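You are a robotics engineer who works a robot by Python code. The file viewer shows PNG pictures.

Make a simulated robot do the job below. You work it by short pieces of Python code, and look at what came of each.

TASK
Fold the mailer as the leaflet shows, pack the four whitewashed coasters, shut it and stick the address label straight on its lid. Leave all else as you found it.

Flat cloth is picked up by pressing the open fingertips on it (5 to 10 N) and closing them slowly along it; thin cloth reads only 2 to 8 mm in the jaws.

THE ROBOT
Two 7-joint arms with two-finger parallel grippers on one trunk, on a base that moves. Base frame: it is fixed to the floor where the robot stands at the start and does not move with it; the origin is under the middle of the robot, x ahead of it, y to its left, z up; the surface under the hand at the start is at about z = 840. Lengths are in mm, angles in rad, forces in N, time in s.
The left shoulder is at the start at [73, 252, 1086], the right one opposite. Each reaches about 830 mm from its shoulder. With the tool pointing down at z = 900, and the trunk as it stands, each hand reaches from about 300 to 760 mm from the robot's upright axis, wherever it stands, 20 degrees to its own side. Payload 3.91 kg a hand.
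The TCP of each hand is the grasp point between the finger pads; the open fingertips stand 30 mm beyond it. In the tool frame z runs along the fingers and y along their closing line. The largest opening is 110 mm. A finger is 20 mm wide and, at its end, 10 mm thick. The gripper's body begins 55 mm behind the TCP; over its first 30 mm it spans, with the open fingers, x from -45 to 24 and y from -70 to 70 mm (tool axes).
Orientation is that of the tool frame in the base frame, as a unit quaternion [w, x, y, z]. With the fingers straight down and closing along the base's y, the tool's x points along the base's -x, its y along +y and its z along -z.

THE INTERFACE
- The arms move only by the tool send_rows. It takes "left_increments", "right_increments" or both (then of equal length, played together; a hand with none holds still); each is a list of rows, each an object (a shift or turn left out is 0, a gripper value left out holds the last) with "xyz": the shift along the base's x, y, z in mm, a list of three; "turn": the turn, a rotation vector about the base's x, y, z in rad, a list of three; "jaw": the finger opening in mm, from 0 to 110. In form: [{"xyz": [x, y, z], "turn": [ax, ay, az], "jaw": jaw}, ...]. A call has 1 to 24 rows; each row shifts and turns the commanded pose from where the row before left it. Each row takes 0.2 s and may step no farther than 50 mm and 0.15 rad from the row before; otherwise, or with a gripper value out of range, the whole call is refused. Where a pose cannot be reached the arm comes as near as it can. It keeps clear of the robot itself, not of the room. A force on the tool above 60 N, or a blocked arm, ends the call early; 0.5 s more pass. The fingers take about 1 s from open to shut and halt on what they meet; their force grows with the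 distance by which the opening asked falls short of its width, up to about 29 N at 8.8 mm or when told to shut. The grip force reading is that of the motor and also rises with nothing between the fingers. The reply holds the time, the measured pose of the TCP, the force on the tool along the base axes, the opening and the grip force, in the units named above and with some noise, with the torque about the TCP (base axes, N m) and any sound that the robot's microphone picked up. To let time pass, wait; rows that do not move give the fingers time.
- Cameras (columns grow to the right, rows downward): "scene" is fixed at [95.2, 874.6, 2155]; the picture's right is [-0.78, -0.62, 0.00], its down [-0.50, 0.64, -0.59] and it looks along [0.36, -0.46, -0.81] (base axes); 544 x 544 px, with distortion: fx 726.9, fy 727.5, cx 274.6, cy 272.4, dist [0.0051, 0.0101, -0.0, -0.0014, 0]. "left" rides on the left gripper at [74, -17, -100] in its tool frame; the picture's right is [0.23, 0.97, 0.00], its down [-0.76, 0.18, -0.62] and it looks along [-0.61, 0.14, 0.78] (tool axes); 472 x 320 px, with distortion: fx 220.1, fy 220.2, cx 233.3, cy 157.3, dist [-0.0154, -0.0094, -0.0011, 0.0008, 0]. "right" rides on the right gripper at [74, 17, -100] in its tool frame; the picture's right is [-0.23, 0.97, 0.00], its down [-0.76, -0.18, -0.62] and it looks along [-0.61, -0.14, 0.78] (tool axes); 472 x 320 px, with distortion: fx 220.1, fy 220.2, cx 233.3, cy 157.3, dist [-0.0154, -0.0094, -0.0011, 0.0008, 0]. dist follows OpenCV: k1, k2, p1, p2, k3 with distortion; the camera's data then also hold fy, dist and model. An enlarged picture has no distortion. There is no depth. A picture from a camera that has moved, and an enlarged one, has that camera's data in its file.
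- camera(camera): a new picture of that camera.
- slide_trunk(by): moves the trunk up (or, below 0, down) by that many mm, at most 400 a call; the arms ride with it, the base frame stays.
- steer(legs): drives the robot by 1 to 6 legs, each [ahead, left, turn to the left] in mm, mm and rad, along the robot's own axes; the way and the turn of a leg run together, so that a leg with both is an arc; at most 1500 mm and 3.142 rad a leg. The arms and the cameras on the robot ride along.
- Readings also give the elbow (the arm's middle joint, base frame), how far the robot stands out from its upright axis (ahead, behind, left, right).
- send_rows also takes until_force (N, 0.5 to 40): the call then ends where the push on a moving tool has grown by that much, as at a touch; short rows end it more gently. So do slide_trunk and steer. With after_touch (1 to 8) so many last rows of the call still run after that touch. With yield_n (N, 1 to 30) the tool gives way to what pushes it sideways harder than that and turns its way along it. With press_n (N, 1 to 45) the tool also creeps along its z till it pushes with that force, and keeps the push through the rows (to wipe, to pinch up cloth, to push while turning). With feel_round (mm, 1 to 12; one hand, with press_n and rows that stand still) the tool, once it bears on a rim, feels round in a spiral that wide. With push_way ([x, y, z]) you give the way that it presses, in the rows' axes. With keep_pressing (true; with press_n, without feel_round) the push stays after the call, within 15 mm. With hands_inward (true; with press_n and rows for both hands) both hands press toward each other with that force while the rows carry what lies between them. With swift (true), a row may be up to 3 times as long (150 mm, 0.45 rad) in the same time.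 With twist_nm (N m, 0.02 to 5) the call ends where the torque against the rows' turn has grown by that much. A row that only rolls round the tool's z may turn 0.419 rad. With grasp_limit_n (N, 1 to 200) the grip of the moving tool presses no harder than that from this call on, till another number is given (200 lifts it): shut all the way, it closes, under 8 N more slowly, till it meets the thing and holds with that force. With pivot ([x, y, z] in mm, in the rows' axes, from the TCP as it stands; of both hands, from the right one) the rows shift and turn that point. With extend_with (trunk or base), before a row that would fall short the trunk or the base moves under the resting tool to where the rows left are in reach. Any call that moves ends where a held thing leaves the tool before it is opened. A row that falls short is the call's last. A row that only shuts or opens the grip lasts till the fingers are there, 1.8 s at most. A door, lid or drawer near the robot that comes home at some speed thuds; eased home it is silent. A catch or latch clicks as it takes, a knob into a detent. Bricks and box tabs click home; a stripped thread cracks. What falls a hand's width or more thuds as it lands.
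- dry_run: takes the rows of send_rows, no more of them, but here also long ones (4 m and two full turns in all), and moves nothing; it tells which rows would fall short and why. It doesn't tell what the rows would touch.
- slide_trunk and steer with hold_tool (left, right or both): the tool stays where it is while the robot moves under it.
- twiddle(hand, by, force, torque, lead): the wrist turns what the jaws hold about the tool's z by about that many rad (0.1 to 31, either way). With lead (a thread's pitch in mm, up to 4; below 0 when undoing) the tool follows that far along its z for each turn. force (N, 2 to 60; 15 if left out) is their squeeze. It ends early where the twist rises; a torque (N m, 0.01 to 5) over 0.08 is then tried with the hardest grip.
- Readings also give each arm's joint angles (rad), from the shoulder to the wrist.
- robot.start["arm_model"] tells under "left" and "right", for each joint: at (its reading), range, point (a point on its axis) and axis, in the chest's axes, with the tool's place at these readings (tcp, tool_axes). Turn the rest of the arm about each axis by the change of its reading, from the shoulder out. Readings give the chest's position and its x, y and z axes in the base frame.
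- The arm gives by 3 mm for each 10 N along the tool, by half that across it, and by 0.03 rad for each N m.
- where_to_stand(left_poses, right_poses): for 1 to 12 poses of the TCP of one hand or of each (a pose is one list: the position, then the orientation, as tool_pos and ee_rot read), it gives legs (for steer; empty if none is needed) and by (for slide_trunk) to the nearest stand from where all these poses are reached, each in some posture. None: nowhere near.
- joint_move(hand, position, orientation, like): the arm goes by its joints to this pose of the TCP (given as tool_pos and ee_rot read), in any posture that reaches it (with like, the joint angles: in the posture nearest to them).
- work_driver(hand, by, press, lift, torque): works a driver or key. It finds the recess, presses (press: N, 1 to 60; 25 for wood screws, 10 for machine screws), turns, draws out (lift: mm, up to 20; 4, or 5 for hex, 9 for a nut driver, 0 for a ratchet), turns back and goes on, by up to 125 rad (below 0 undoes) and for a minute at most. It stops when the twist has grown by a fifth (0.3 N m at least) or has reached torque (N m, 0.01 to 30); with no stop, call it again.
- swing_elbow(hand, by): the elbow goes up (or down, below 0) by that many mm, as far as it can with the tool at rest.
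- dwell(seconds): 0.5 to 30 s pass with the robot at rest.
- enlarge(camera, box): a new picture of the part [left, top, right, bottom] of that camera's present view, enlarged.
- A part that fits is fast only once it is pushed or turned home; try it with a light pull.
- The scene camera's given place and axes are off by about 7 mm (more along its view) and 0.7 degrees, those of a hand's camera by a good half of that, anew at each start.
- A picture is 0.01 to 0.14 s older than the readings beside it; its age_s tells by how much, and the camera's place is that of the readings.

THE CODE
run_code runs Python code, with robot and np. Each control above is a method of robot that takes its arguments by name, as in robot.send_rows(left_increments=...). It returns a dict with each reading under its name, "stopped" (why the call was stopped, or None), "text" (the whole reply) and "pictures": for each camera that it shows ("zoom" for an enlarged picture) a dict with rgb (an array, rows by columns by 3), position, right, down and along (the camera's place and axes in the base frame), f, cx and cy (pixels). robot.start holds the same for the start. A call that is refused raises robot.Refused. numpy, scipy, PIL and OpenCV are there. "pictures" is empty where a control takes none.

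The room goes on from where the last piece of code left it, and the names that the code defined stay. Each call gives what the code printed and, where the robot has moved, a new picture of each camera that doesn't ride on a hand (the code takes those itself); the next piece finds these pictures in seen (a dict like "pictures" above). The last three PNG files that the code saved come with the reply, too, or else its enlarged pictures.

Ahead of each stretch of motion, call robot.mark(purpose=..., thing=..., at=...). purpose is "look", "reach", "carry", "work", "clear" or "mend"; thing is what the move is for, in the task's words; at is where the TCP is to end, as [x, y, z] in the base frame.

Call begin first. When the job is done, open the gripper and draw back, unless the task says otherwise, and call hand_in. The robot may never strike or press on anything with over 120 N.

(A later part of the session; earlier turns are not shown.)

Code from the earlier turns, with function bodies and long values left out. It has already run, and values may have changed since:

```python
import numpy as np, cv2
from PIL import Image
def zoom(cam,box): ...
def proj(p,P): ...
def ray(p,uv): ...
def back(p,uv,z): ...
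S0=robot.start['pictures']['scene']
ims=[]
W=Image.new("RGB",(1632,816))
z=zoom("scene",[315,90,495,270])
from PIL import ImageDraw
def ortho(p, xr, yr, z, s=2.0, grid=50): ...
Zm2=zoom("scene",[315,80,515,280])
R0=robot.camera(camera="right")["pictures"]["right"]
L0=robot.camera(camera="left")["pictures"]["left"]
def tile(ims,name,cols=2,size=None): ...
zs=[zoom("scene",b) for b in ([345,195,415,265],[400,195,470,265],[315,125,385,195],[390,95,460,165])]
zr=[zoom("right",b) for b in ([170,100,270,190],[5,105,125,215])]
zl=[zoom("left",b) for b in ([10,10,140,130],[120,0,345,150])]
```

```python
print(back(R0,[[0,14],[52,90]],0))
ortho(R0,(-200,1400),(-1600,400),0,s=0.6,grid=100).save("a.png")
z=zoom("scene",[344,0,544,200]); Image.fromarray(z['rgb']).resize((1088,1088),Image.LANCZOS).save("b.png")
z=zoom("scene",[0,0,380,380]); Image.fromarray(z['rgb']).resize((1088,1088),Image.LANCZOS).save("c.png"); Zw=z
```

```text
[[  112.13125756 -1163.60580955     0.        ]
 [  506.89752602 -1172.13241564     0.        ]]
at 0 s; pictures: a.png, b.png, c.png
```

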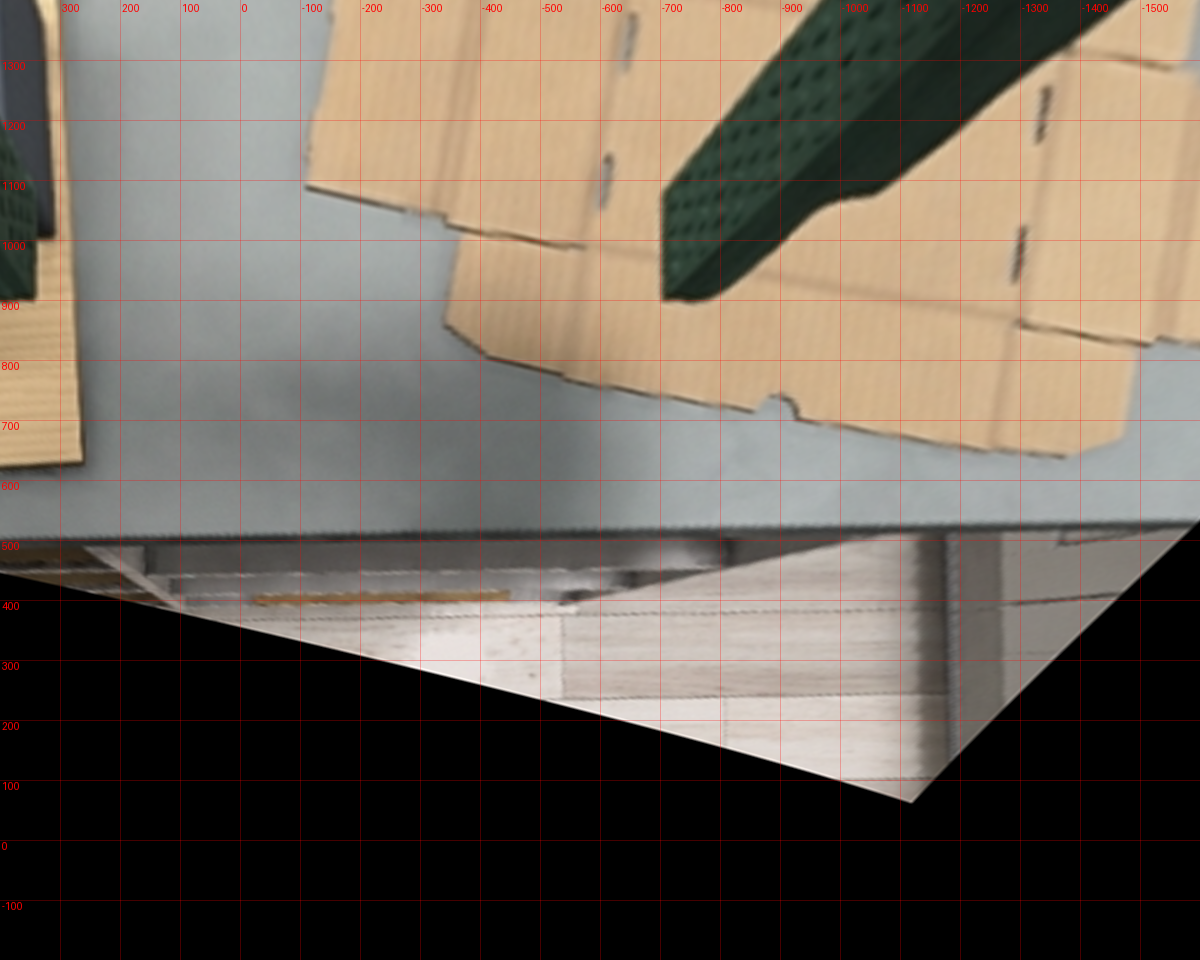

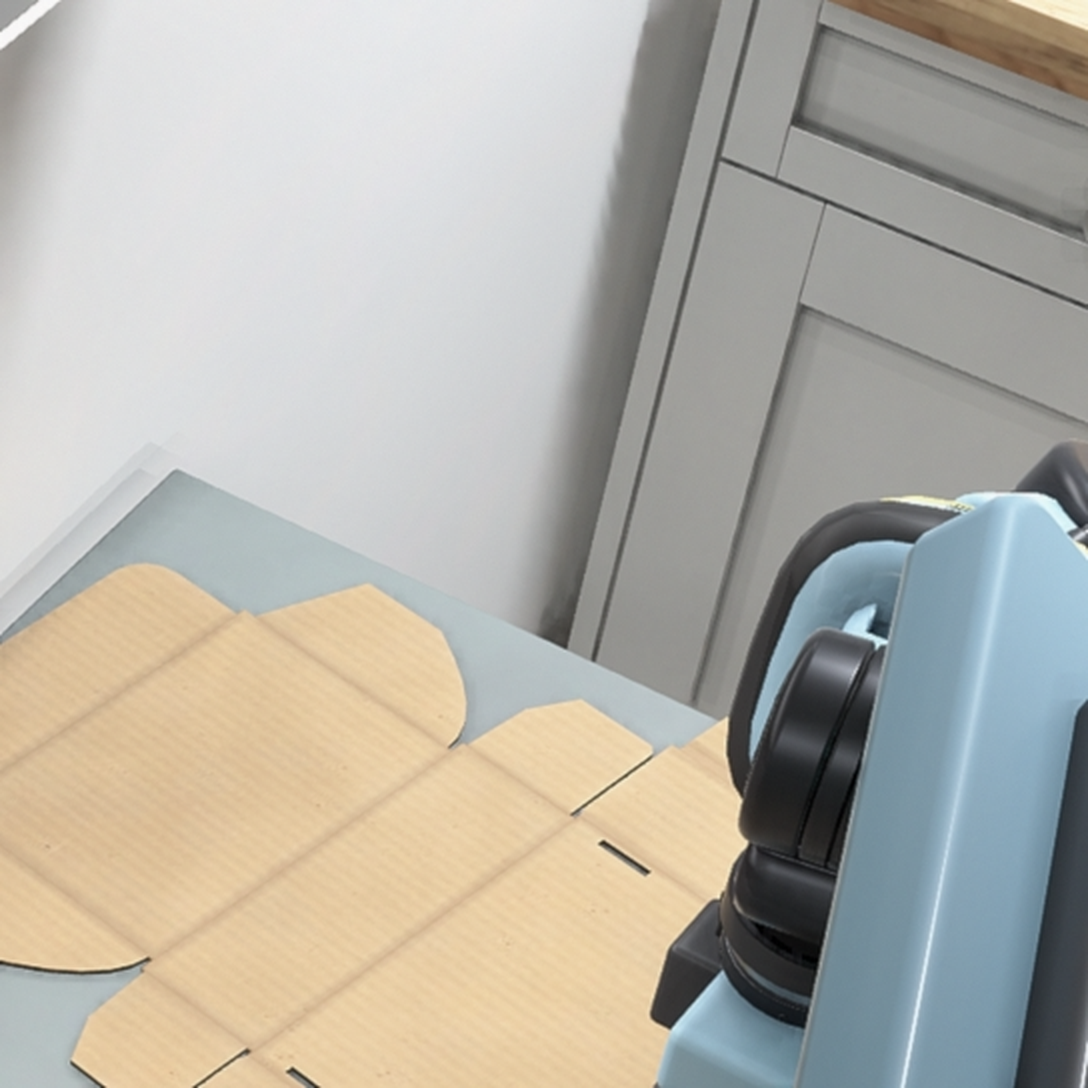

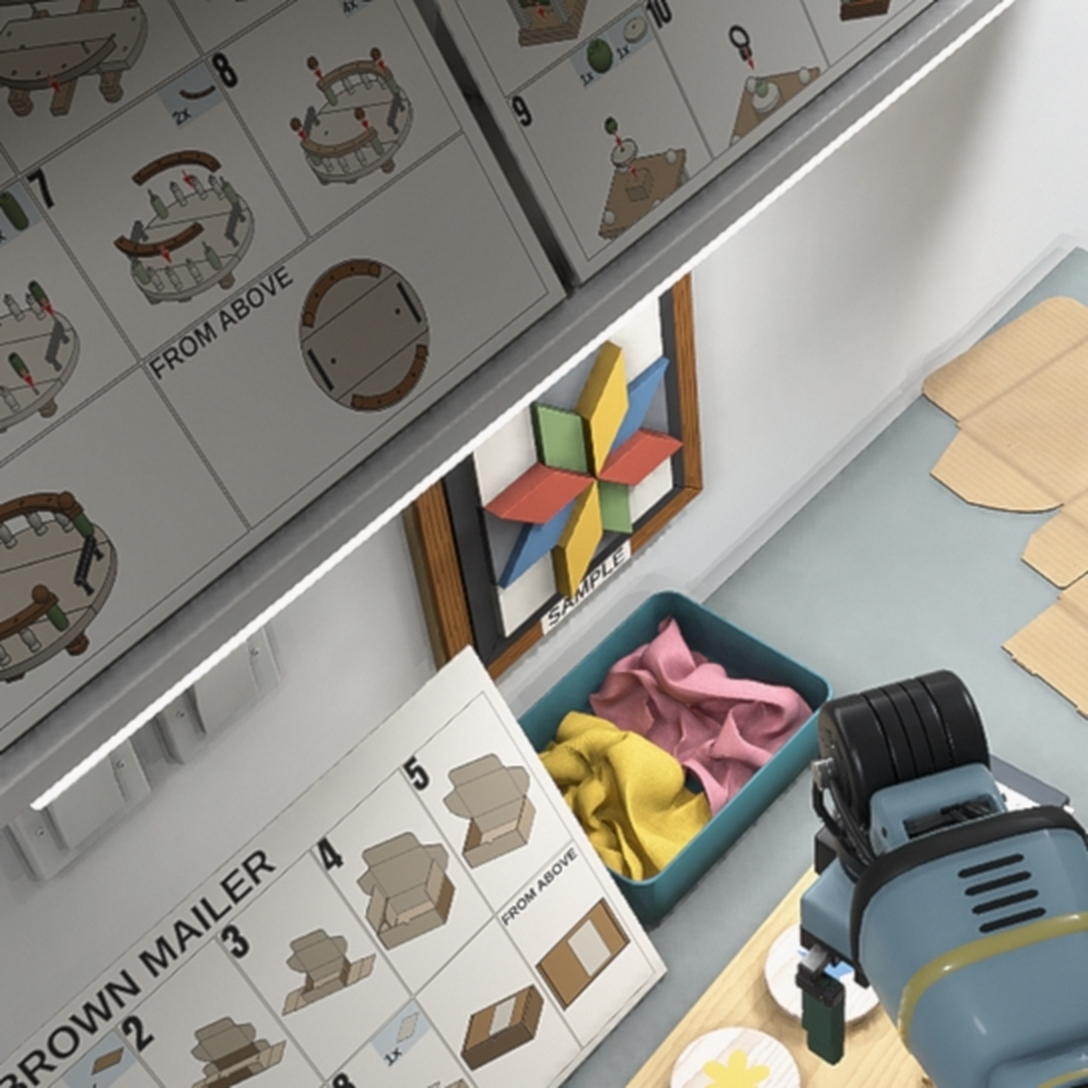

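```python
from scipy.spatial.transform import Rotation as Rot, Slerp
def Rz(a): return Rot.from_rotvec([0,0,a]).as_matrix()
def Ry(a): return Rot.from_rotvec([0,a,0]).as_matrix()
def Rx(a): return Rot.from_rotvec([a,0,0]).as_matrix()
def orthoF(ps,O,R,xr,yr,s=3.0,grid=20):
    xs=np.arange(xr[1],xr[0],-1/s); ys=np.arange(yr[1],yr[0],-1/s)
    X,Y=np.meshgrid(xs,ys,indexing='ij')
    P=np.stack([X,Y,np.zeros_like(X)],-1).reshape(-1,3)@R.T+O
    out=np.zeros(X.shape+(3,),np.uint8)
    for p in ps:
        uv=proj(p,P).reshape(X.shape+(2,)).astype(np.float32)
        h,w=p['rgb'].shape[:2]
        ok=((P-p['position'])@p['along']>1).reshape(X.shape)&(uv[...,0]>1)&(uv[...,0]<w-2)&(uv[...,1]>1)&(uv[...,1]<h-2)
        im=cv2.remap(p['rgb'],uv[...,0],uv[...,1],cv2.INTER_CUBIC); out[ok]=im[ok]
    im=Image.fromarray(out)
    if grid:
        d=ImageDraw.Draw(im,'RGBA')
        for x in np.arange(np.ceil(xr[0]/grid)*grid,xr[1],grid):
            r=(xr[1]-x)*s; d.line([(0,r),(im.width,r)],fill=(255,0,0,50)); d.text((2,r),str(int(x)),fill=(255,0,0))
        for y in np.arange(np.ceil(yr[0]/grid)*grid,yr[1],grid):
            c=(yr[1]-y)*s; d.line([(c,0),(c,im.height)],fill=(255,0,0,50)); d.text((c+2,2),str(int(y)),fill=(255,0,0))
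    return im
Zs=[zoom("scene",[x,y,x+90,y+90]) for x in (315,385,430) for y in (90,135,180)]
Zr=[zoom("right",[x,y,x+118,y+80]) for x in (5,80,150) for y in (95,140)]
Os=np.array([523.2,-324.0,843]); Rs=Rz(np.radians(-9.9))
orthoF(Zs,Os,Rs,(-150,340),(-270,270),s=3).save("a.png")
orthoF(Zr,np.array([551.5,-329.5,843]),Rs,(-150,160),(-280,280),s=3).save("b.png")
```

```text
at 0 s; pictures: a.png, b.png
```

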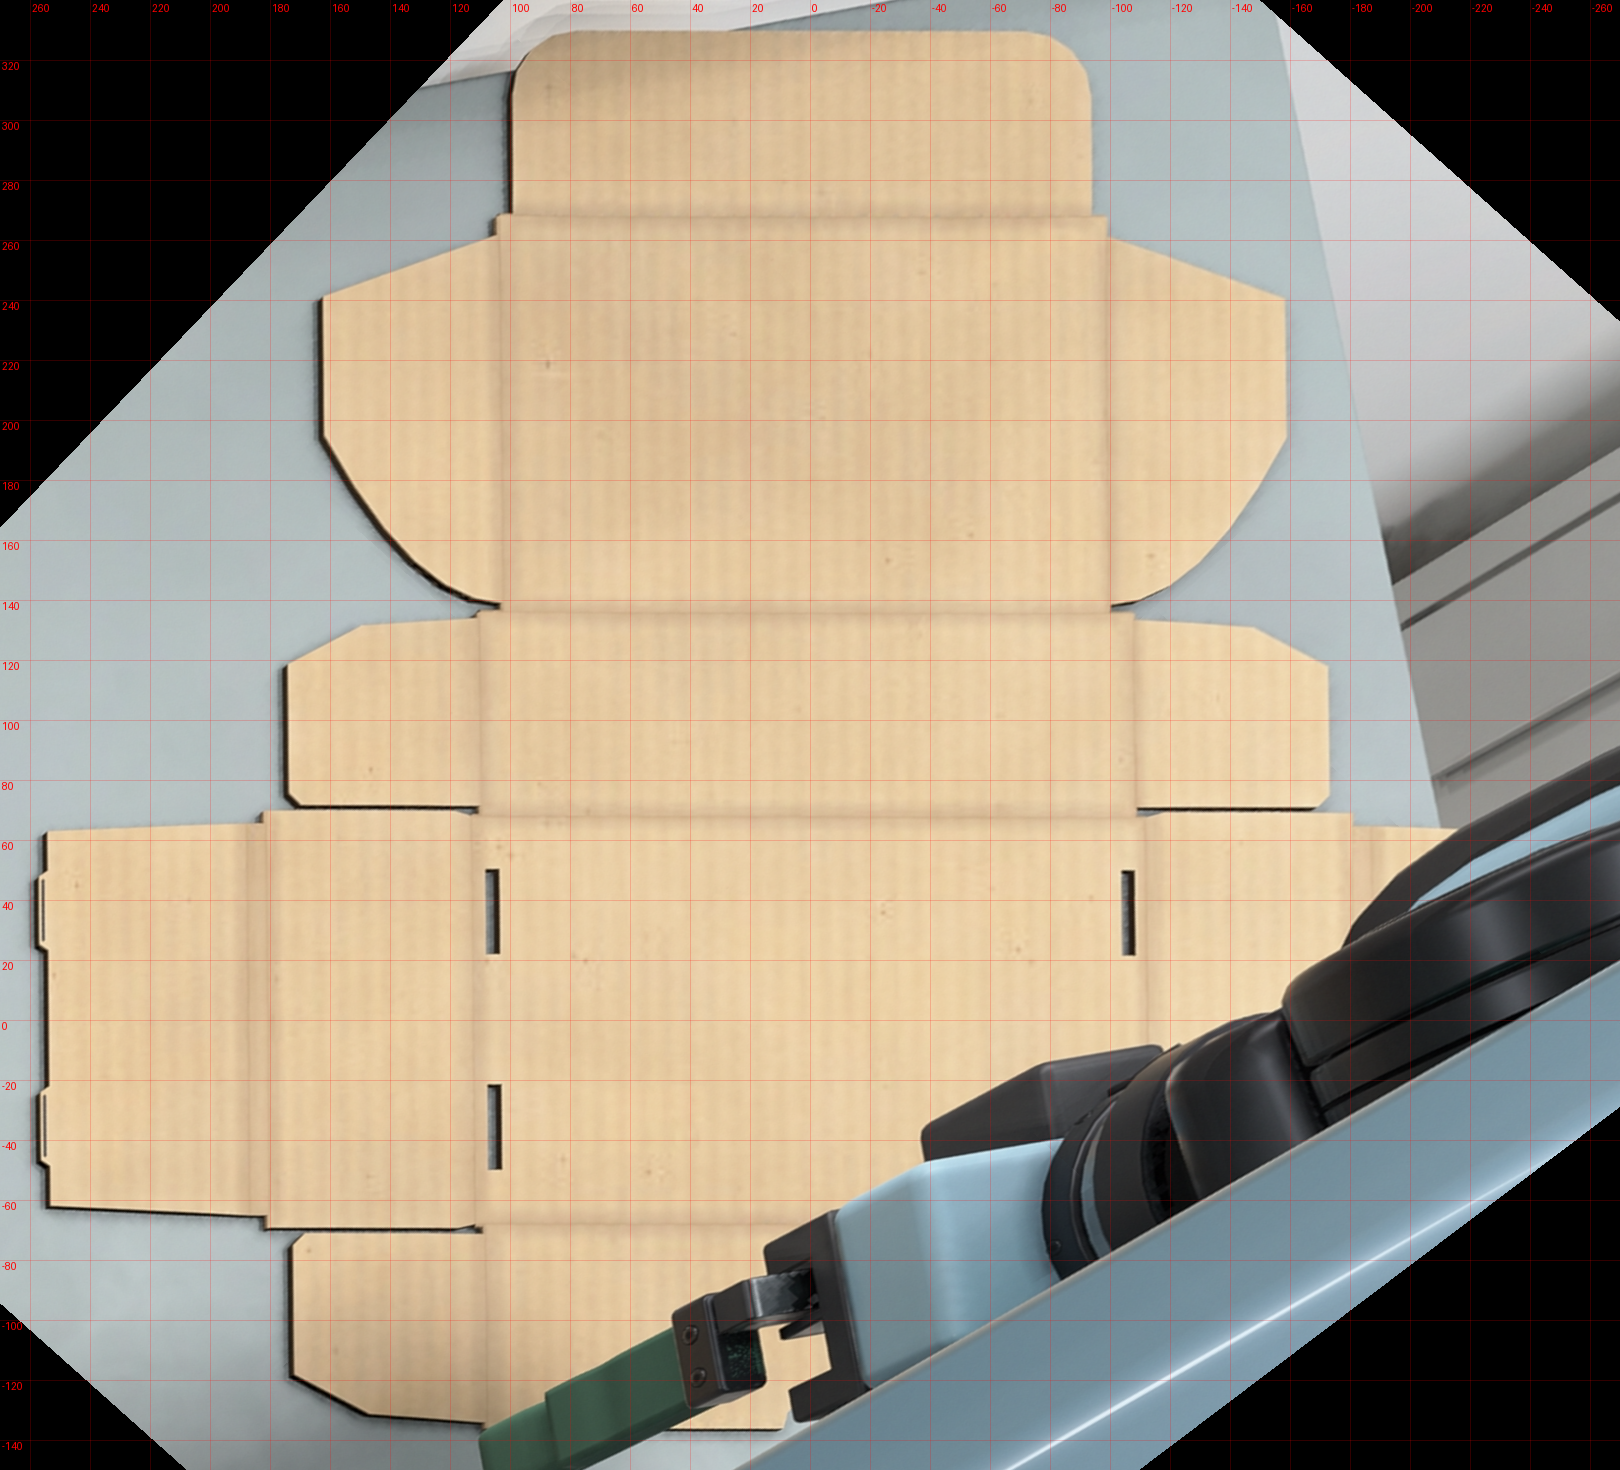

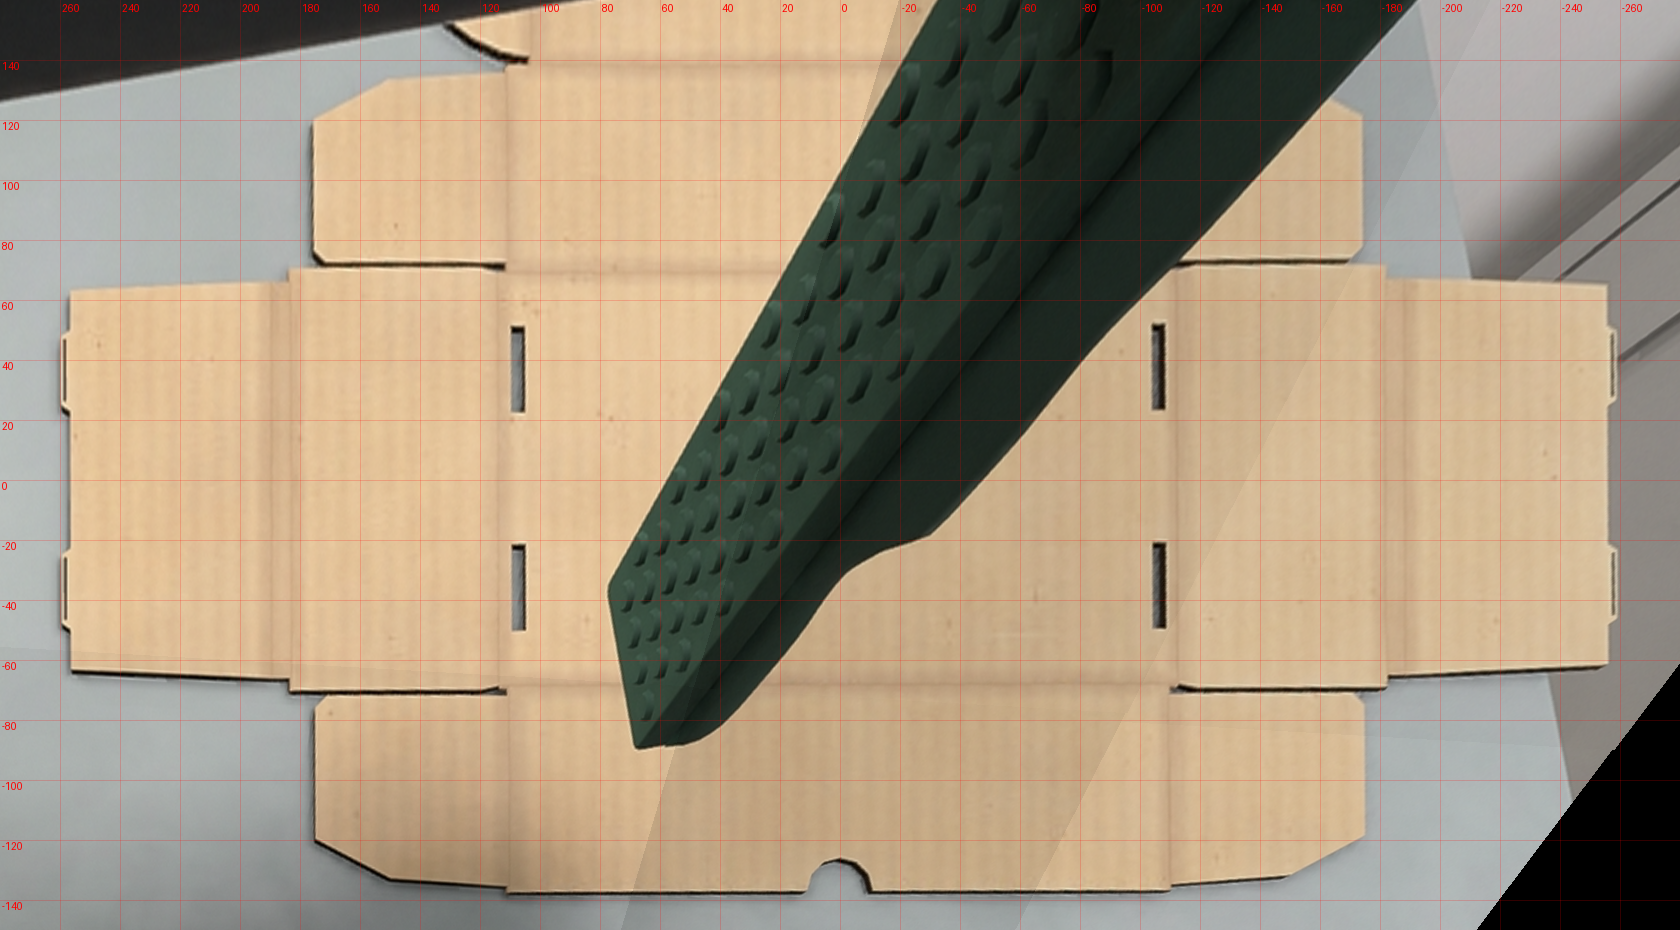

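```python
def q2R(q): return Rot.from_quat([q[1],q[2],q[3],q[0]]).as_matrix()
def R2q(R):
    q=Rot.from_matrix(R).as_quat(); return [float(q[3]),float(q[0]),float(q[1]),float(q[2])]
RD=np.array([[-1,0,0],[0,1,0],[0,0,-1.]])
rad=np.radians; A=lambda *a: np.array(a,float)
AM=robot.start['arm_model']
def fk(h,q,chest):
    m=AM[h]; R=np.eye(3); t=np.zeros(3); pts=[];axs=[]
    for i in range(7):
        a=np.array(m['axis'][i],float); a/=np.linalg.norm(a); p=np.array(m['point'][i],float)
        pts.append(R@p+t); axs.append(R@a)
        Ri=Rot.from_rotvec(a*(q[i]-m['at'][i])).as_matrix()
        t=t+R@(p-Ri@p); R=R@Ri
    cp,cR=chest
    T=np.array(m['tool_axes']).T
    return cR@(R@np.array(m['tcp'])+t)+cp, cR@R@T, np.array(pts)@cR.T+cp, np.array(axs)@cR.T
def chest_of(r): return np.array(r['chest position'],float), np.array(r['chest axes'],float).T
st=robot.start
for h in ('left','right'):
    p,R,pts,ax=fk(h,st[h+'_joint angles'],chest_of(st)); print(p.round(1),pts.round(0))
OB=A(478,-395,841.25); RB=Rz(rad(-10))
def PB(tip,R): 
    R=RB@R; return OB+RB@np.array(tip,float)-30*R[:,2], R
def pl(P): return [float(v) for v in P[0]]+R2q(P[1])
rp=[PB((-128,-70,-22),Rx(rad(15))@Ry(rad(-30))@RD), PB((-50,-70,45),Rx(rad(15))@Ry(rad(-30))@RD),
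    PB((215,-128,0),Rx(rad(90))@RD), PB((73,-128,134),Ry(rad(-65))@Rx(rad(90))@RD),
    PB((85,-160,35),Rx(rad(50))@RD),PB((-85,-160,35),Rx(rad(50))@RD),PB((0,-225,-20),Rx(rad(45))@RD),PB((0,-110,20),RD)]
lp=[PB((0,45,1),RD),PB((0,70,1),Rx(rad(-25))@RD),PB((85,160,35),Rx(rad(-50))@RD),PB((-85,160,35),Rx(rad(-50))@RD),PB((0,235,10),Rx(rad(-45))@RD),PB((0,110,20),RD)]
print(robot.where_to_stand(left_poses=[pl(p) for p in lp],right_poses=[pl(p) for p in rp])['text'])
z1=zoom("right",[130,120,190,160]); z2=zoom("right",[305,85,365,125]); z3=zoom("scene",[440,205,490,255]); z4=zoom("scene",[265,325,315,375])
tile([z['rgb'] for z in (z1,z2,z3,z4)],"a.png",2,1.3)
```

```text
[ 446.   355.7 1139.6] [[  73.  182. 1087.]
 [  73.  252. 1087.]
 [  96.  330. 1145.]
 [ 177.  500. 1285.]
 [ 271.  468. 1312.]
 [ 446.  356. 1330.]
 [ 446.  356. 1275.]]
[ 359.3  -64.6 1113.6] [[  73. -182. 1087.]
 [  73. -252. 1087.]
 [ 165. -285. 1104.]
 [ 387. -337. 1162.]
 [ 397. -250. 1215.]
 [ 359.  -64. 1304.]
 [ 359.  -64. 1249.]]
legs: [[0.0, -525.0, 0.0]]
by: 0.0
at 0 s; pictures: scene, a.png
```

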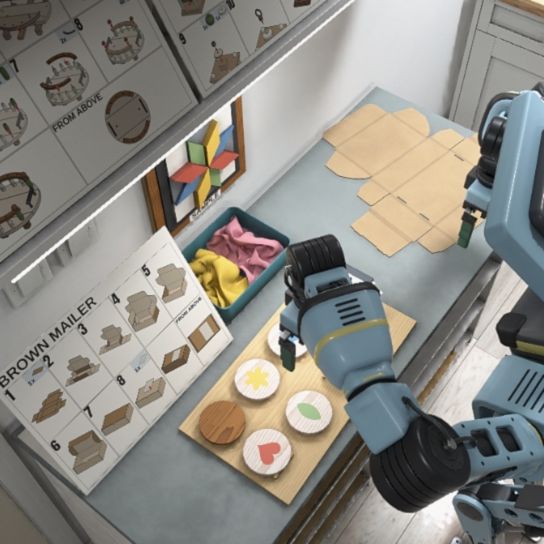

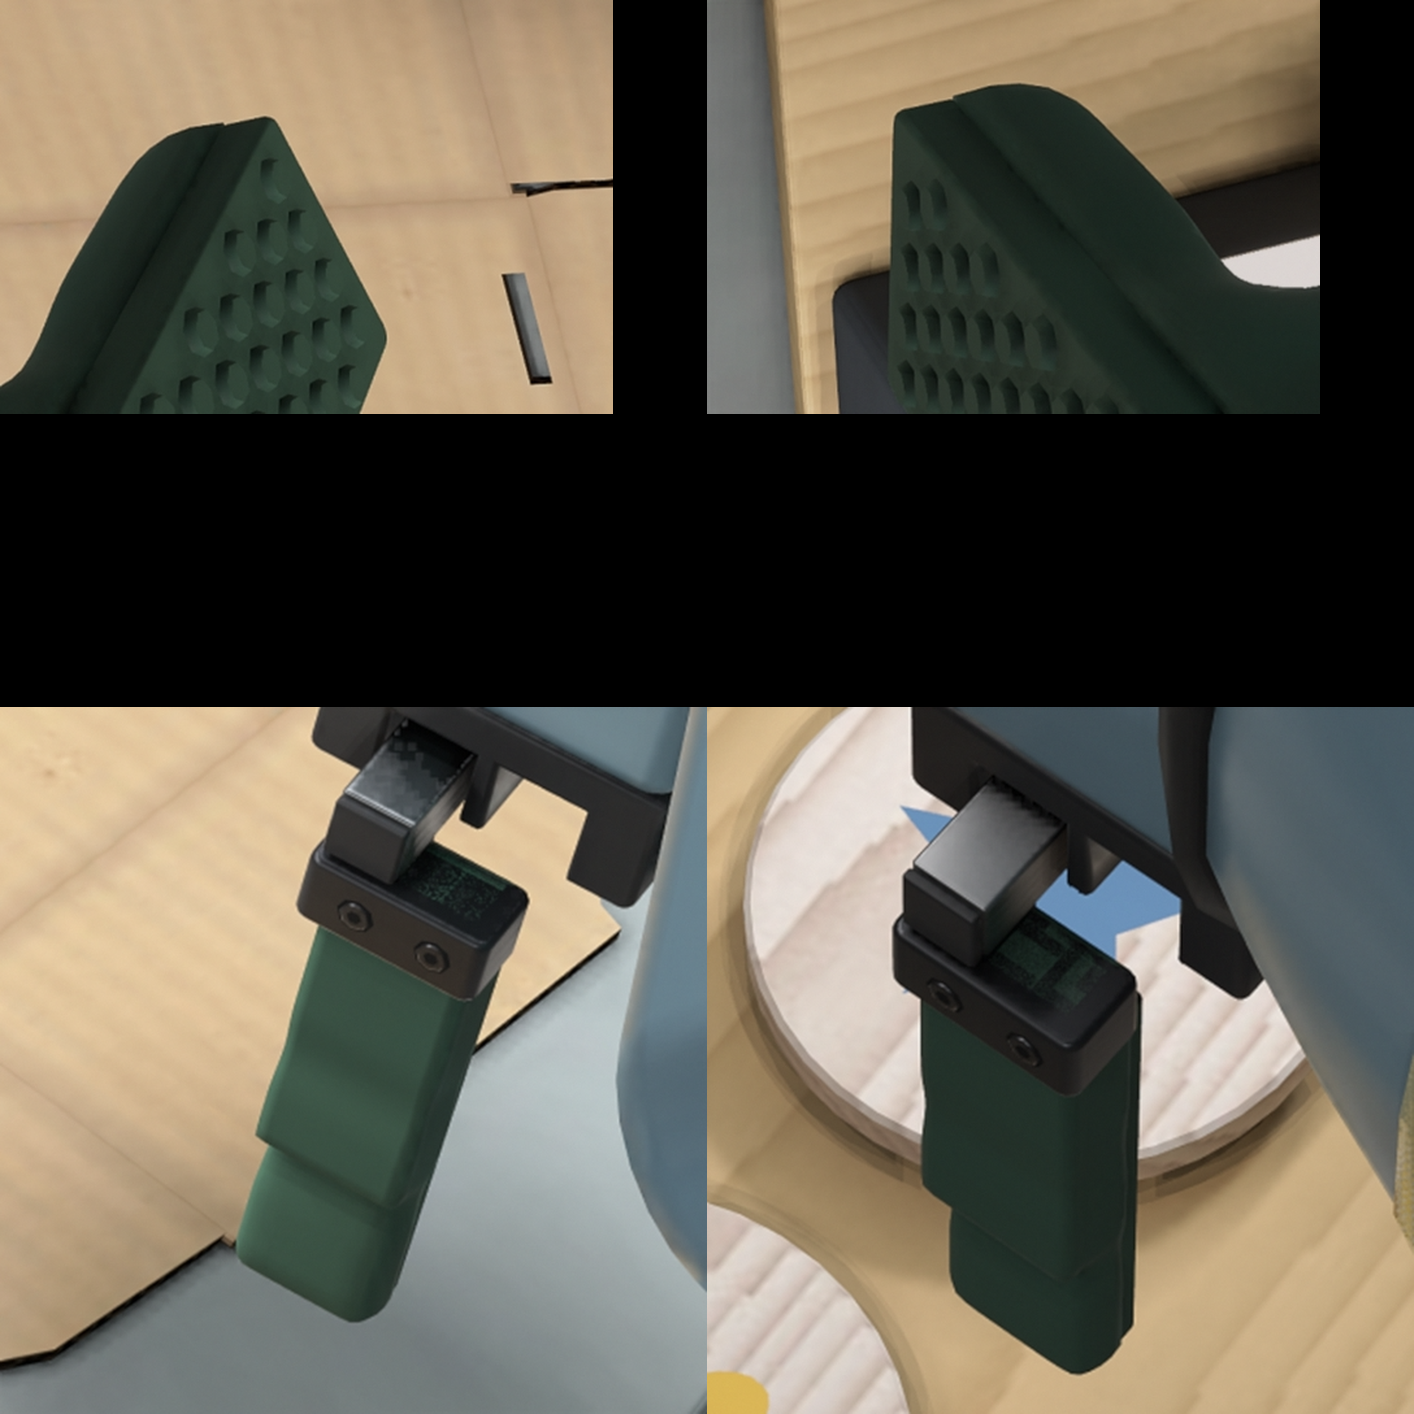

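```python
from scipy.optimize import least_squares
def ik(h,p,R,q0,chest,w=0.02):
    rg=np.array(AM[h]['range']); lo,hi=rg[:,0]+0.03,rg[:,1]-0.03
    q0=np.clip(q0,lo+1e-3,hi-1e-3); mid=rg.mean(1); half=(rg[:,1]-rg[:,0])/2
    def f(q):
        pp,RR,_,_=fk(h,q,chest)
        return np.r_[(pp-p)/2,Rot.from_matrix(RR@R.T).as_rotvec()*100,(q-q0)*w*10,((q-mid)/half)**5*0.5]
    s=least_squares(f,q0,bounds=(lo,hi),max_nfev=60)
    pp,RR,pts,_=fk(h,s.x,chest)
    return s.x,np.linalg.norm(pp-p),Rot.from_matrix(RR@R.T).magnitude(),pts
def lerpP(P,Q,t):
    rv=Rot.from_matrix(Q[1]@P[1].T).as_rotvec()
    return P[0]+(Q[0]-P[0])*t, Rot.from_rotvec(rv*t).as_matrix()@P[1]
def follow(h,poses,q0,chest,n=3,pr=True):
    q=np.array(q0); p,R,_,_=fk(h,q,chest); cur=(p,R); out=[]
    for P in poses:
        for t in np.linspace(0,1,n+1)[1:]:
            Q=lerpP(cur,P,t); q,e,er,pts=ik(h,Q[0],Q[1],q,chest)
        cur=P; out.append(q)
        if pr: print(h[0],P[0].round(0),'err %.1f %.2f'%(e,er),q.round(2),'elbow',pts[3].round(0),'wrist',pts[5].round(0))
    return out
c0=chest_of(st)
for dx,dy in ((0,-400),):
    ch=(c0[0]+[dx,dy,0],c0[1]); print(dx,dy)
    follow('right',rp,st['right_joint angles'],ch); follow('left',lp,st['left_joint angles'],ch)
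for i,p in enumerate(rp): print('r',i,robot.where_to_stand(right_poses=[pl((p[0]+[0,400,0],p[1]))])['text'].replace('\n',' '))
for i,p in enumerate(lp): print('l',i,robot.where_to_stand(left_poses=[pl((p[0]+[0,400,0],p[1]))])['text'].replace('\n',' '))
```

```text
0 -400
r [ 324. -446.  844.] err 10.3 0.04 [ 2.39  0.11 -2.11  2.48 -2.27  1.4  -0.36] elbow [ 398. -661. 1164.] wrist [ 231. -457. 1002.]
r [ 401. -459.  911.] err 0.0 0.00 [ 2.31  0.46 -1.82  2.42 -2.14  1.44 -0.85] elbow [ 379. -774. 1143.] wrist [ 300. -485. 1070.]
r [ 662. -588.  841.] err 13.0 0.09 [ 1.25  0.16  0.12  0.95 -1.57  1.55 -2.97] elbow [ 309. -710.  857.] wrist [ 611. -771.  858.]
r [ 522. -563.  975.] err 33.8 0.37 [ 1.24  1.02 -0.78  2.16 -1.57  0.38 -2.97] elbow [ 213. -925.  955.] wrist [ 416. -700. 1014.]
r [ 530. -590.  896.] err 0.0 0.00 [ 1.21  0.75 -0.5   1.8  -1.53  1.36 -2.32] elbow [ 251. -868.  905.] wrist [ 505. -733. 1018.]
r [ 363. -560.  896.] err 0.0 0.00 [ 0.91  1.11 -0.5   2.44 -1.58  1.03 -2.  ] elbow [ 156. -943.  945.] wrist [ 337. -704. 1018.]
r [ 435. -637.  842.] err 0.0 0.00 [ 0.91  1.1  -0.49  2.08 -1.46  1.14 -2.37] elbow [ 157. -941.  943.] wrist [ 412. -770.  977.]
r [ 459. -503.  891.] err 0.0 0.00 [ 2.14  0.55 -1.62  1.93 -1.56  1.53 -1.58] elbow [ 373. -799. 1093.] wrist [ 459. -503. 1081.]
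l [ 486. -351.  872.] err 42.2 0.20 [-1.1   2.54  1.57  1.95  1.48 -1.36  1.17] elbow [ 363.   17. 1066.] wrist [ 461. -276. 1060.]
l [ 492. -314.  869.] err 0.0 0.00 [-0.91  2.51  1.27  1.8   1.91 -0.98  0.86] elbow [ 357.   26. 1113.] wrist [ 506. -234. 1042.]
l [ 593. -230.  896.] err 0.0 0.00 [-1.01  2.45  1.31  1.25  2.57 -1.14  0.06] elbow [ 347.   43. 1085.] wrist [ 619.  -86. 1018.]
l [ 426. -200.  896.] err 0.0 0.00 [-0.76  2.01  1.01  2.01  2.47 -0.85  0.18] elbow [ 237.  142. 1117.] wrist [ 451.  -57. 1018.]
l [ 522. -143.  872.] err 0.0 0.00 [-0.86  2.17  1.07  1.55  2.53 -1.07 -0.01] elbow [ 281.  112. 1109.] wrist [ 546.  -10. 1007.]
l [ 497. -287.  891.] err 12.2 0.06 [-1.05  2.54  1.57  1.86  1.55 -1.51  1.08] elbow [ 363.   17. 1083.] wrist [ 488. -265. 1081.]
r 0 legs: [] by: 100.0
r 1 legs: [] by: 0.0
r 2 legs: [[75.0, 0.0, 0.0]] by: -100.0
r 3 legs: [] by: 0.0
r 4 legs: [] by: 0.0
r 5 legs: [] by: 0.0
r 6 legs: [] by: 0.0
r 7 legs: [] by: 0.0
l 0 legs: [] by: 0.0
l 1 legs: [] by: 0.0
l 2 legs: [[75.0, 0.0, 0.0]] by: 0.0
l 3 legs: [] by: 0.0
l 4 legs: [] by: 0.0
l 5 legs: [] by: 0.0
at 0 s; pictures: scene
```

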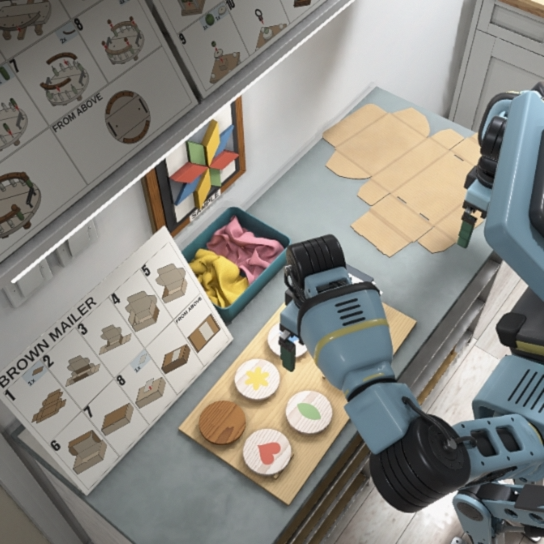

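```python
TH=2.5
def mir(pts): return [(x,-y) for x,y in pts]
PAN={}  # name:(parent, hinge point, axis (positive = fold up), polygon)
PAN['base']=(None,None,None,[(-68,-112),(-68,112),(68,112),(68,-112)])
PAN['front']=('base',(-68,0),(0,1),[(-68,109.5),(-136.3,109.5),(-136.3,10.5),(-129,7.5),(-125.8,0),(-129,-7.5),(-136.3,-10.5),(-136.3,-109.5),(-68,-109.5)])
PAN['back']=('base',(68,0),(0,-1),[(68,109.5),(136.3,109.5),(136.3,-109.5),(68,-109.5)])
PAN['lid']=('back',(136.3,0),(0,-1),[(136.3,101.3),(268,101.3),(268,-101.3),(136.3,-101.3)])
fl=[(268,96.5),(308,96.5),(318,94),(326,87),(330,74)]
PAN['flap']=('lid',(268,0),(0,-1),fl+mir(fl)[::-1])
ear=[(71,109.5),(71,169),(75.5,173.8),(118.5,173.8),(131.8,149),(134.5,109.5)]
wing=[(139,101.3),(140.5,110),(145,120),(153,131),(164.5,141),(178,150),(194.5,160.7),(241,160.7),(262,101.3)]
for s,n in ((1,'L'),(-1,'R')):
    m=(lambda p:p) if s>0 else mir
    PAN['eb'+n]=('back',(0,s*109.5),(s,0),m(ear))
    PAN['ef'+n]=('front',(0,s*109.5),(s,0),m([(-x,y) for x,y in ear]))
    PAN['w'+n]=('lid',(0,s*101.3),(s,0),m(wing))
    PAN['s'+n]=('base',(0,s*112),(s,0),m([(-68,112),(-69.8,118),(-69.8,181.7),(69.8,181.7),(69.8,118),(68,112)]))
    PAN['t'+n]=('s'+n,(0,s*181.7),(s,0),m([(-66,181.7),(-66,187.7),(66,187.7),(66,181.7)]))
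    PAN['i'+n]=('t'+n,(0,s*187.7),(s,0),m([(-66,187.7),(-62.7,254.8),(62.7,254.8),(66,187.7)]))
def panT(name,ang,O,R):
    par,hp,ax,_=PAN[name]
    if par is None: return R,np.array(O,float)
    Rp,tp=panT(par,ang,O,R); hp=A(*hp,0); Rh=Rot.from_rotvec(A(*ax,0)*rad(ang.get(name,0))).as_matrix()
    return Rp@Rh, tp+Rp@(hp-Rh@hp)
def bpt(name,xy,ang,O,R,z=0):
    Rp,tp=panT(name,ang,O,R); xy=np.atleast_2d(xy); return np.c_[xy,np.full(len(xy),z)]@Rp.T+tp
# camera corrections (shift in camera axes, turn in camera axes)
CAL={'scene':np.zeros(6),'left':np.zeros(6),'right':np.zeros(6)}
def shot(cam,box=None):
    r=robot.camera(camera=cam); f=r['pictures'][cam]
    F=np.array([f['right'],f['down'],f['along']]).T
    p=dict(f) if box is None else dict(zoom(cam,box))
    p['cam']=cam; p['F']=F; return p
def cal(p,d=None):
    d=CAL[p['cam']] if d is None else d; F=p['F']; D=Rot.from_rotvec(F@d[3:]).as_matrix()
    q=dict(p); q['position']=p['position']+F@d[:3]
    for k in ('right','down','along'): q[k]=D@p[k]
    return q
def tag(p,cam,full):
    p=dict(p); p['cam']=cam; p['F']=np.array([full['right'],full['down'],full['along']]).T; return p
Zs=[tag(z,'scene',S0) for z in Zs]; Zr=[tag(z,'right',R0) for z in Zr]; R0=tag(R0,'right',R0); L0=tag(L0,'left',L0); S0=tag(S0,'scene',S0)
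z1=tag(z1,'right',R0); z2=tag(z2,'right',R0)
z5=shot('left',[125,88,185,128]); z6=shot('left',[285,125,345,165])
def marks(p,P,k=2):
    im=Image.fromarray(p['rgb']).resize((p['rgb'].shape[1]*k,p['rgb'].shape[0]*k),Image.LANCZOS); d=ImageDraw.Draw(im)
    for u,v in (proj(p,P)+.5)*k: d.ellipse([u-3,v-3,u+3,v+3],outline=(255,0,0))
    return im
def tips(r,h):
    w=r[h+'_gripper_width']/2; R=q2R(r[h+'_ee_rot']); return np.array([[x,y,30] for y in (-w,w) for x in (10,-10)])@R.T+r[h+'_tool_pos']
tile([marks(z1,tips(st,'right')),marks(z2,tips(st,'right')),marks(z5,tips(st,'left')),marks(z6,tips(st,'left'))],"a.png",2)
print(z1['rgb'].shape, {k:v for k,v in z1.items() if k not in('rgb','F')})
# body plate corners
for uv in ([48.5,230],[422.5,272.5]):
    d=ray(L0,uv)[0]; t=(st['left_tool_pos'][2]+70-L0['position'][2])/d[2]; print(RD.T@(L0['position']+t*d-st['left_tool_pos']))
```

```text
(319, 472, 3) {'position': array([ 287.4,  -47.5, 1213.1]), 'right': array([ 2.285e-01,  9.736e-01, -2.000e-04]), 'down': array([ 0.7624, -0.1787,  0.622 ]), 'along': array([ 0.6055, -0.1422, -0.783 ]), 'f': 1717.0, 'cx': 809.7, 'cy': 294.6, 'age_s': 0.076, 'cam': 'right'}
[ 19.46146071 -48.19211332 -70.        ]
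[ 20.22038453  56.10685542 -70.        ]
at 0 s; pictures: a.png
```

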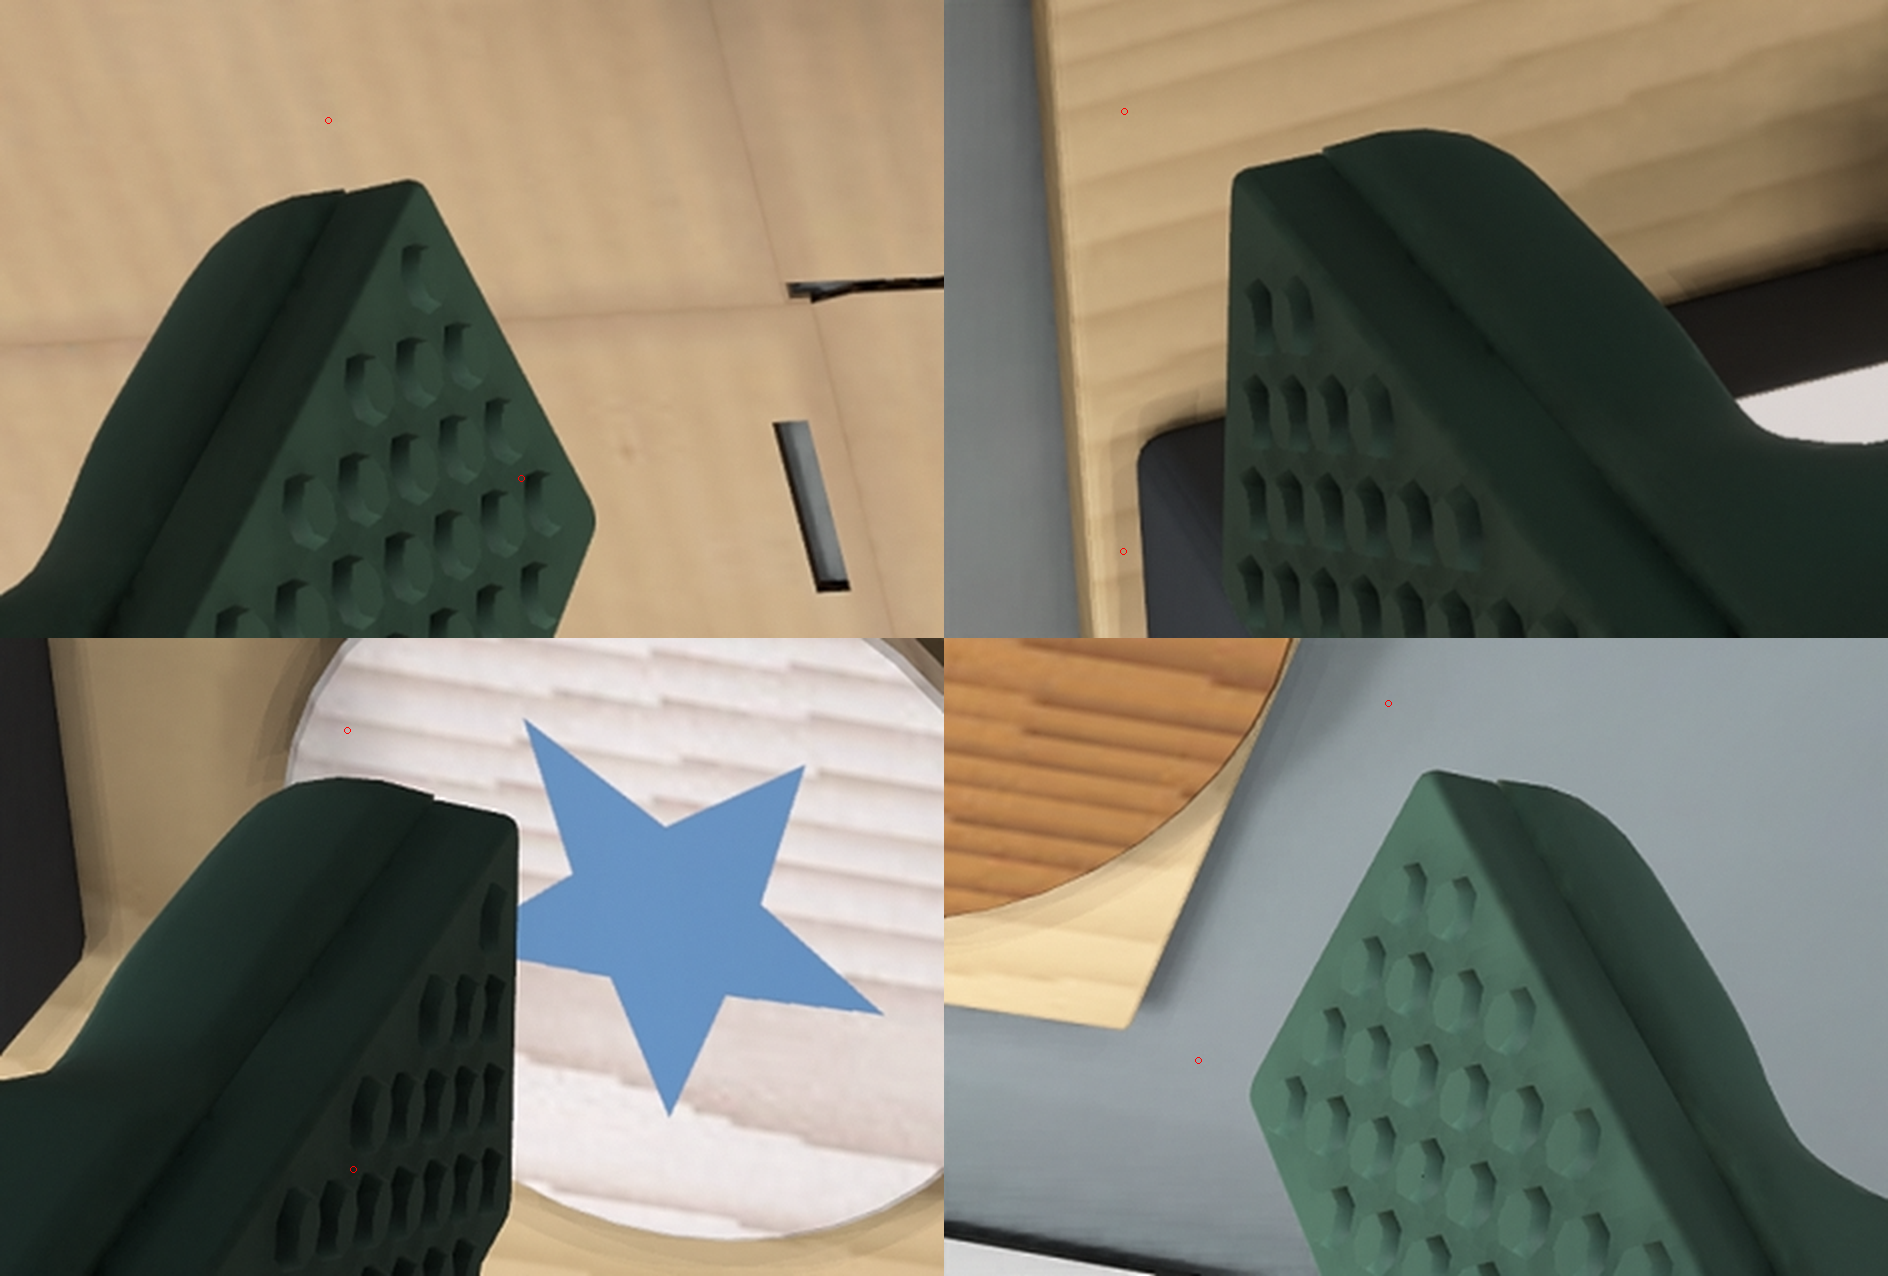

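```python
from scipy.ndimage import map_coordinates, gaussian_filter
def px(uv,k=2): return np.array(uv,float)/k-0.5
def toolpts(p,h,Pt):
    # tool frame of the picture from its own camera data
    return None
CAMT={'left':(A(74,-17,-100)),'right':(A(74,17,-100))}
FIN=[]  # (picture, hand, tool pos, tool R, tool point, uv)
def addfin(p,r,h,sy,uvs):
    for sx,uv in zip((1,-1),uvs): FIN.append((p,np.array(r[h+'_tool_pos']),q2R(r[h+'_ee_rot']),(sx,sy*55.0),px(uv)))
st_exact={'left_tool_pos':L0['position']-RD@CAMT['left'],'right_tool_pos':R0['position']-RD@CAMT['right'],'left_ee_rot':[0,0,1,0],'right_ee_rot':[0,0,1,0]}
print(st_exact, z5['position'],L0['position'],z5['along'],z1['along'])
addfin(z1,st_exact,'right',-1,[(416,177),(600,518)]); addfin(z2,st_exact,'right',1,[(288,172),(279,600)])
addfin(z5,st_exact,'left',-1,[(519,181),(511,578)]); addfin(z6,st_exact,'left',1,[(484,129),(303,458)])
# outline edges of the flat blank (free, straight ones)
EDG=[('front',(-136.3,105),(-136.3,14)),('front',(-136.3,-105),(-136.3,-14)),('flap',(330,20),(330,-70))]
for s,n in ((1,'L'),(-1,'R')):
    for nm,a,b in (('eb',(78,173.8),(116,173.8)),('ef',(-78,173.8),(-116,173.8)),('eb',(132,146),(134.3,113)),('ef',(-132,146),(-134.3,113)),
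                   ('w',(198,160.7),(238,160.7)),('i',(-65.8,192),(-62.9,251)),('i',(65.8,192),(62.9,251)),('i',(-19,254.8),(19,254.8)),('flap',(272,96.5),(305,96.5))):
        EDG.append((nm+n if nm!='flap' else nm,(a[0],s*a[1]),(b[0],s*b[1])))
def edge_obs(p,ang,O,R,search=3.0,edges=None,step=6):
    q=cal(p); im=p['rgb'].astype(float); f=gaussian_filter(im[...,0]-im[...,2],0.7); H,W=f.shape; out=[]
    for nm,a,b in (edges or EDG):
        a=A(*a); b=A(*b); n=max(2,int(np.linalg.norm(b-a)/step)); t=(b-a)/np.linalg.norm(b-a); nn=A(-t[1],t[0])
        if np.dot(np.mean(PAN[nm][3],0)-a,nn)>0: nn=-nn
        for s in np.linspace(0,1,n):
            c=a+(b-a)*s; ds=np.linspace(-search-1,search+1,81)
            P=bpt(nm,c+ds[:,None]*nn,ang,O,R,TH/2)
            if ((P-q['position'])@q['along']).min()<20: continue
            uv=proj(q,P)
            if uv.min()<2 or uv[:,0].max()>W-3 or uv[:,1].max()>H-3: continue
            v=map_coordinates(f,[uv[:,1],uv[:,0]],order=1); hi=np.median(v[:8]); lo=np.median(v[-8:])
            if hi<35 or hi-lo<35 or v[:8].min()<hi-15: continue
            k=np.argmax(v<hi-0.45*(hi-max(lo,0)))
            if k<8 or k>73: continue
            out.append((nm,c,t,uv[k]))
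    return out
def edge_res(q,obs,ang,O,R,sc=1):
    res=[]; cache={}
    if not obs: return np.zeros(0)
    for nm in set(o[0] for o in obs): cache[nm]=panT(nm,ang,O,R)
    P=np.array([cache[o[0]][0]@A(*(o[1]*sc),TH/2)+cache[o[0]][1] for o in obs]); T=np.array([cache[o[0]][0]@A(*o[2],0) for o in obs])
    d=ray(q,np.array([o[3] for o in obs])); n=np.cross(d,T); n/=np.linalg.norm(n,axis=1)[:,None]
    return np.sum(n*(P-q['position']),1)
def fin_res(cals,hx,tz):
    res=[]
    for p,tp,tR,(sx,y),uv in FIN:
        q=cal(p,cals[p['cam']]); P=tp+tR@A(sx*hx,y,tz); res+=list((proj(q,P)[0]-uv)/q['f']*np.dot(P-q['position'],q['along'])/0.15)
    return res
def prior(cals): return list(cals['scene']/[5,5,9,.009,.009,.009])+list(cals['left']/[3,3,4,.006,.006,.006])+list(cals['right']/[3,3,4,.006,.006,.006])
Ysc=rad(-9.9)
obsS=[(p,edge_obs(p,{},Os-[0,0,1.25],Rs,4)) for p in Zs]; obsR=[(p,edge_obs(p,{},A(551.5,-329.5,841.75),Rs,4)) for p in Zr]
print([len(o) for p,o in obsS],[len(o) for p,o in obsR])
def f(x):
    cals={'scene':x[0:6],'left':x[6:12],'right':x[12:18]}; O=x[18:21]; R=Rz(x[21])
    r=prior(cals)+fin_res(cals,x[23],x[24])+[(O[2]-841.25)/1.5,(x[22]-1)/.01,(x[23]-9.8)/.3,(x[24]-30)/.3]
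    for p,o in obsS+obsR: r+=list(edge_res(cal(p,cals[p['cam']]),o,{},O,R,x[22])/1.0)
    return np.array(r)
x0=np.r_[np.zeros(18),551,-330,841.25,Ysc,1,9.8,30]
s=least_squares(f,x0,loss='soft_l1',x_scale='jac'); x=s.x
np.set_printoptions(suppress=True,precision=4,linewidth=160); print(x[:6],x[6:12],x[12:18],x[18:21],np.degrees(x[21]),x[22:]); print(s.fun[18:34].round(1), s.fun[38:].std())
CAL={'scene':x[0:6],'left':x[6:12],'right':x[12:18]}; OB0=x[18:21].copy(); YB0=x[21]
# counter edges from the right camera
q=cal(R0); print(back(q,[[2,108.5],[150,67],[300,22]],840))
ortho(cal(Zr[0]),(330,700),(-640,-300),840,s=3,grid=20).save("a.png")
```

```text
{'left_tool_pos': array([ 446.4,  356.3, 1139.2]), 'right_tool_pos': array([ 361.4,  -64.5, 1113.1]), 'left_ee_rot': [0, 0, 1, 0], 'right_ee_rot': [0, 0, 1, 0]} [ 372.4  339.3 1239.2] [ 372.4  339.3 1239.2] [ 0.6071  0.1416 -0.7819] [ 0.6055 -0.1422 -0.783 ]
[31, 30, 30, 19, 1, 21, 13, 3, 10] [41, 31, 28, 4, 32, 26]
[-6.6499  1.8232 14.4399  0.0109 -0.0052 -0.0015] [-2.7213 -1.466  -5.4417  0.0009 -0.0021 -0.0043] [-2.7507 -0.6748  1.7606  0.002  -0.0018 -0.0019] [ 550.1649 -331.6922  841.3583] -9.577522906704917 [ 1.0033  9.6671 29.9886]
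[ 0.4 -0.6 -0.4  0.6 -0.   0.5  0.  -0.5  0.1 -0.4 -0.2  0.5 -0.   0.1  0.  -0.2] 0.3065621101063026
[[ 359.9924 -518.8015  840.    ]
 [ 359.4896 -208.088   840.    ]
 [ 351.0027   33.2075  840.    ]]
at 0 s; pictures: a.png
```

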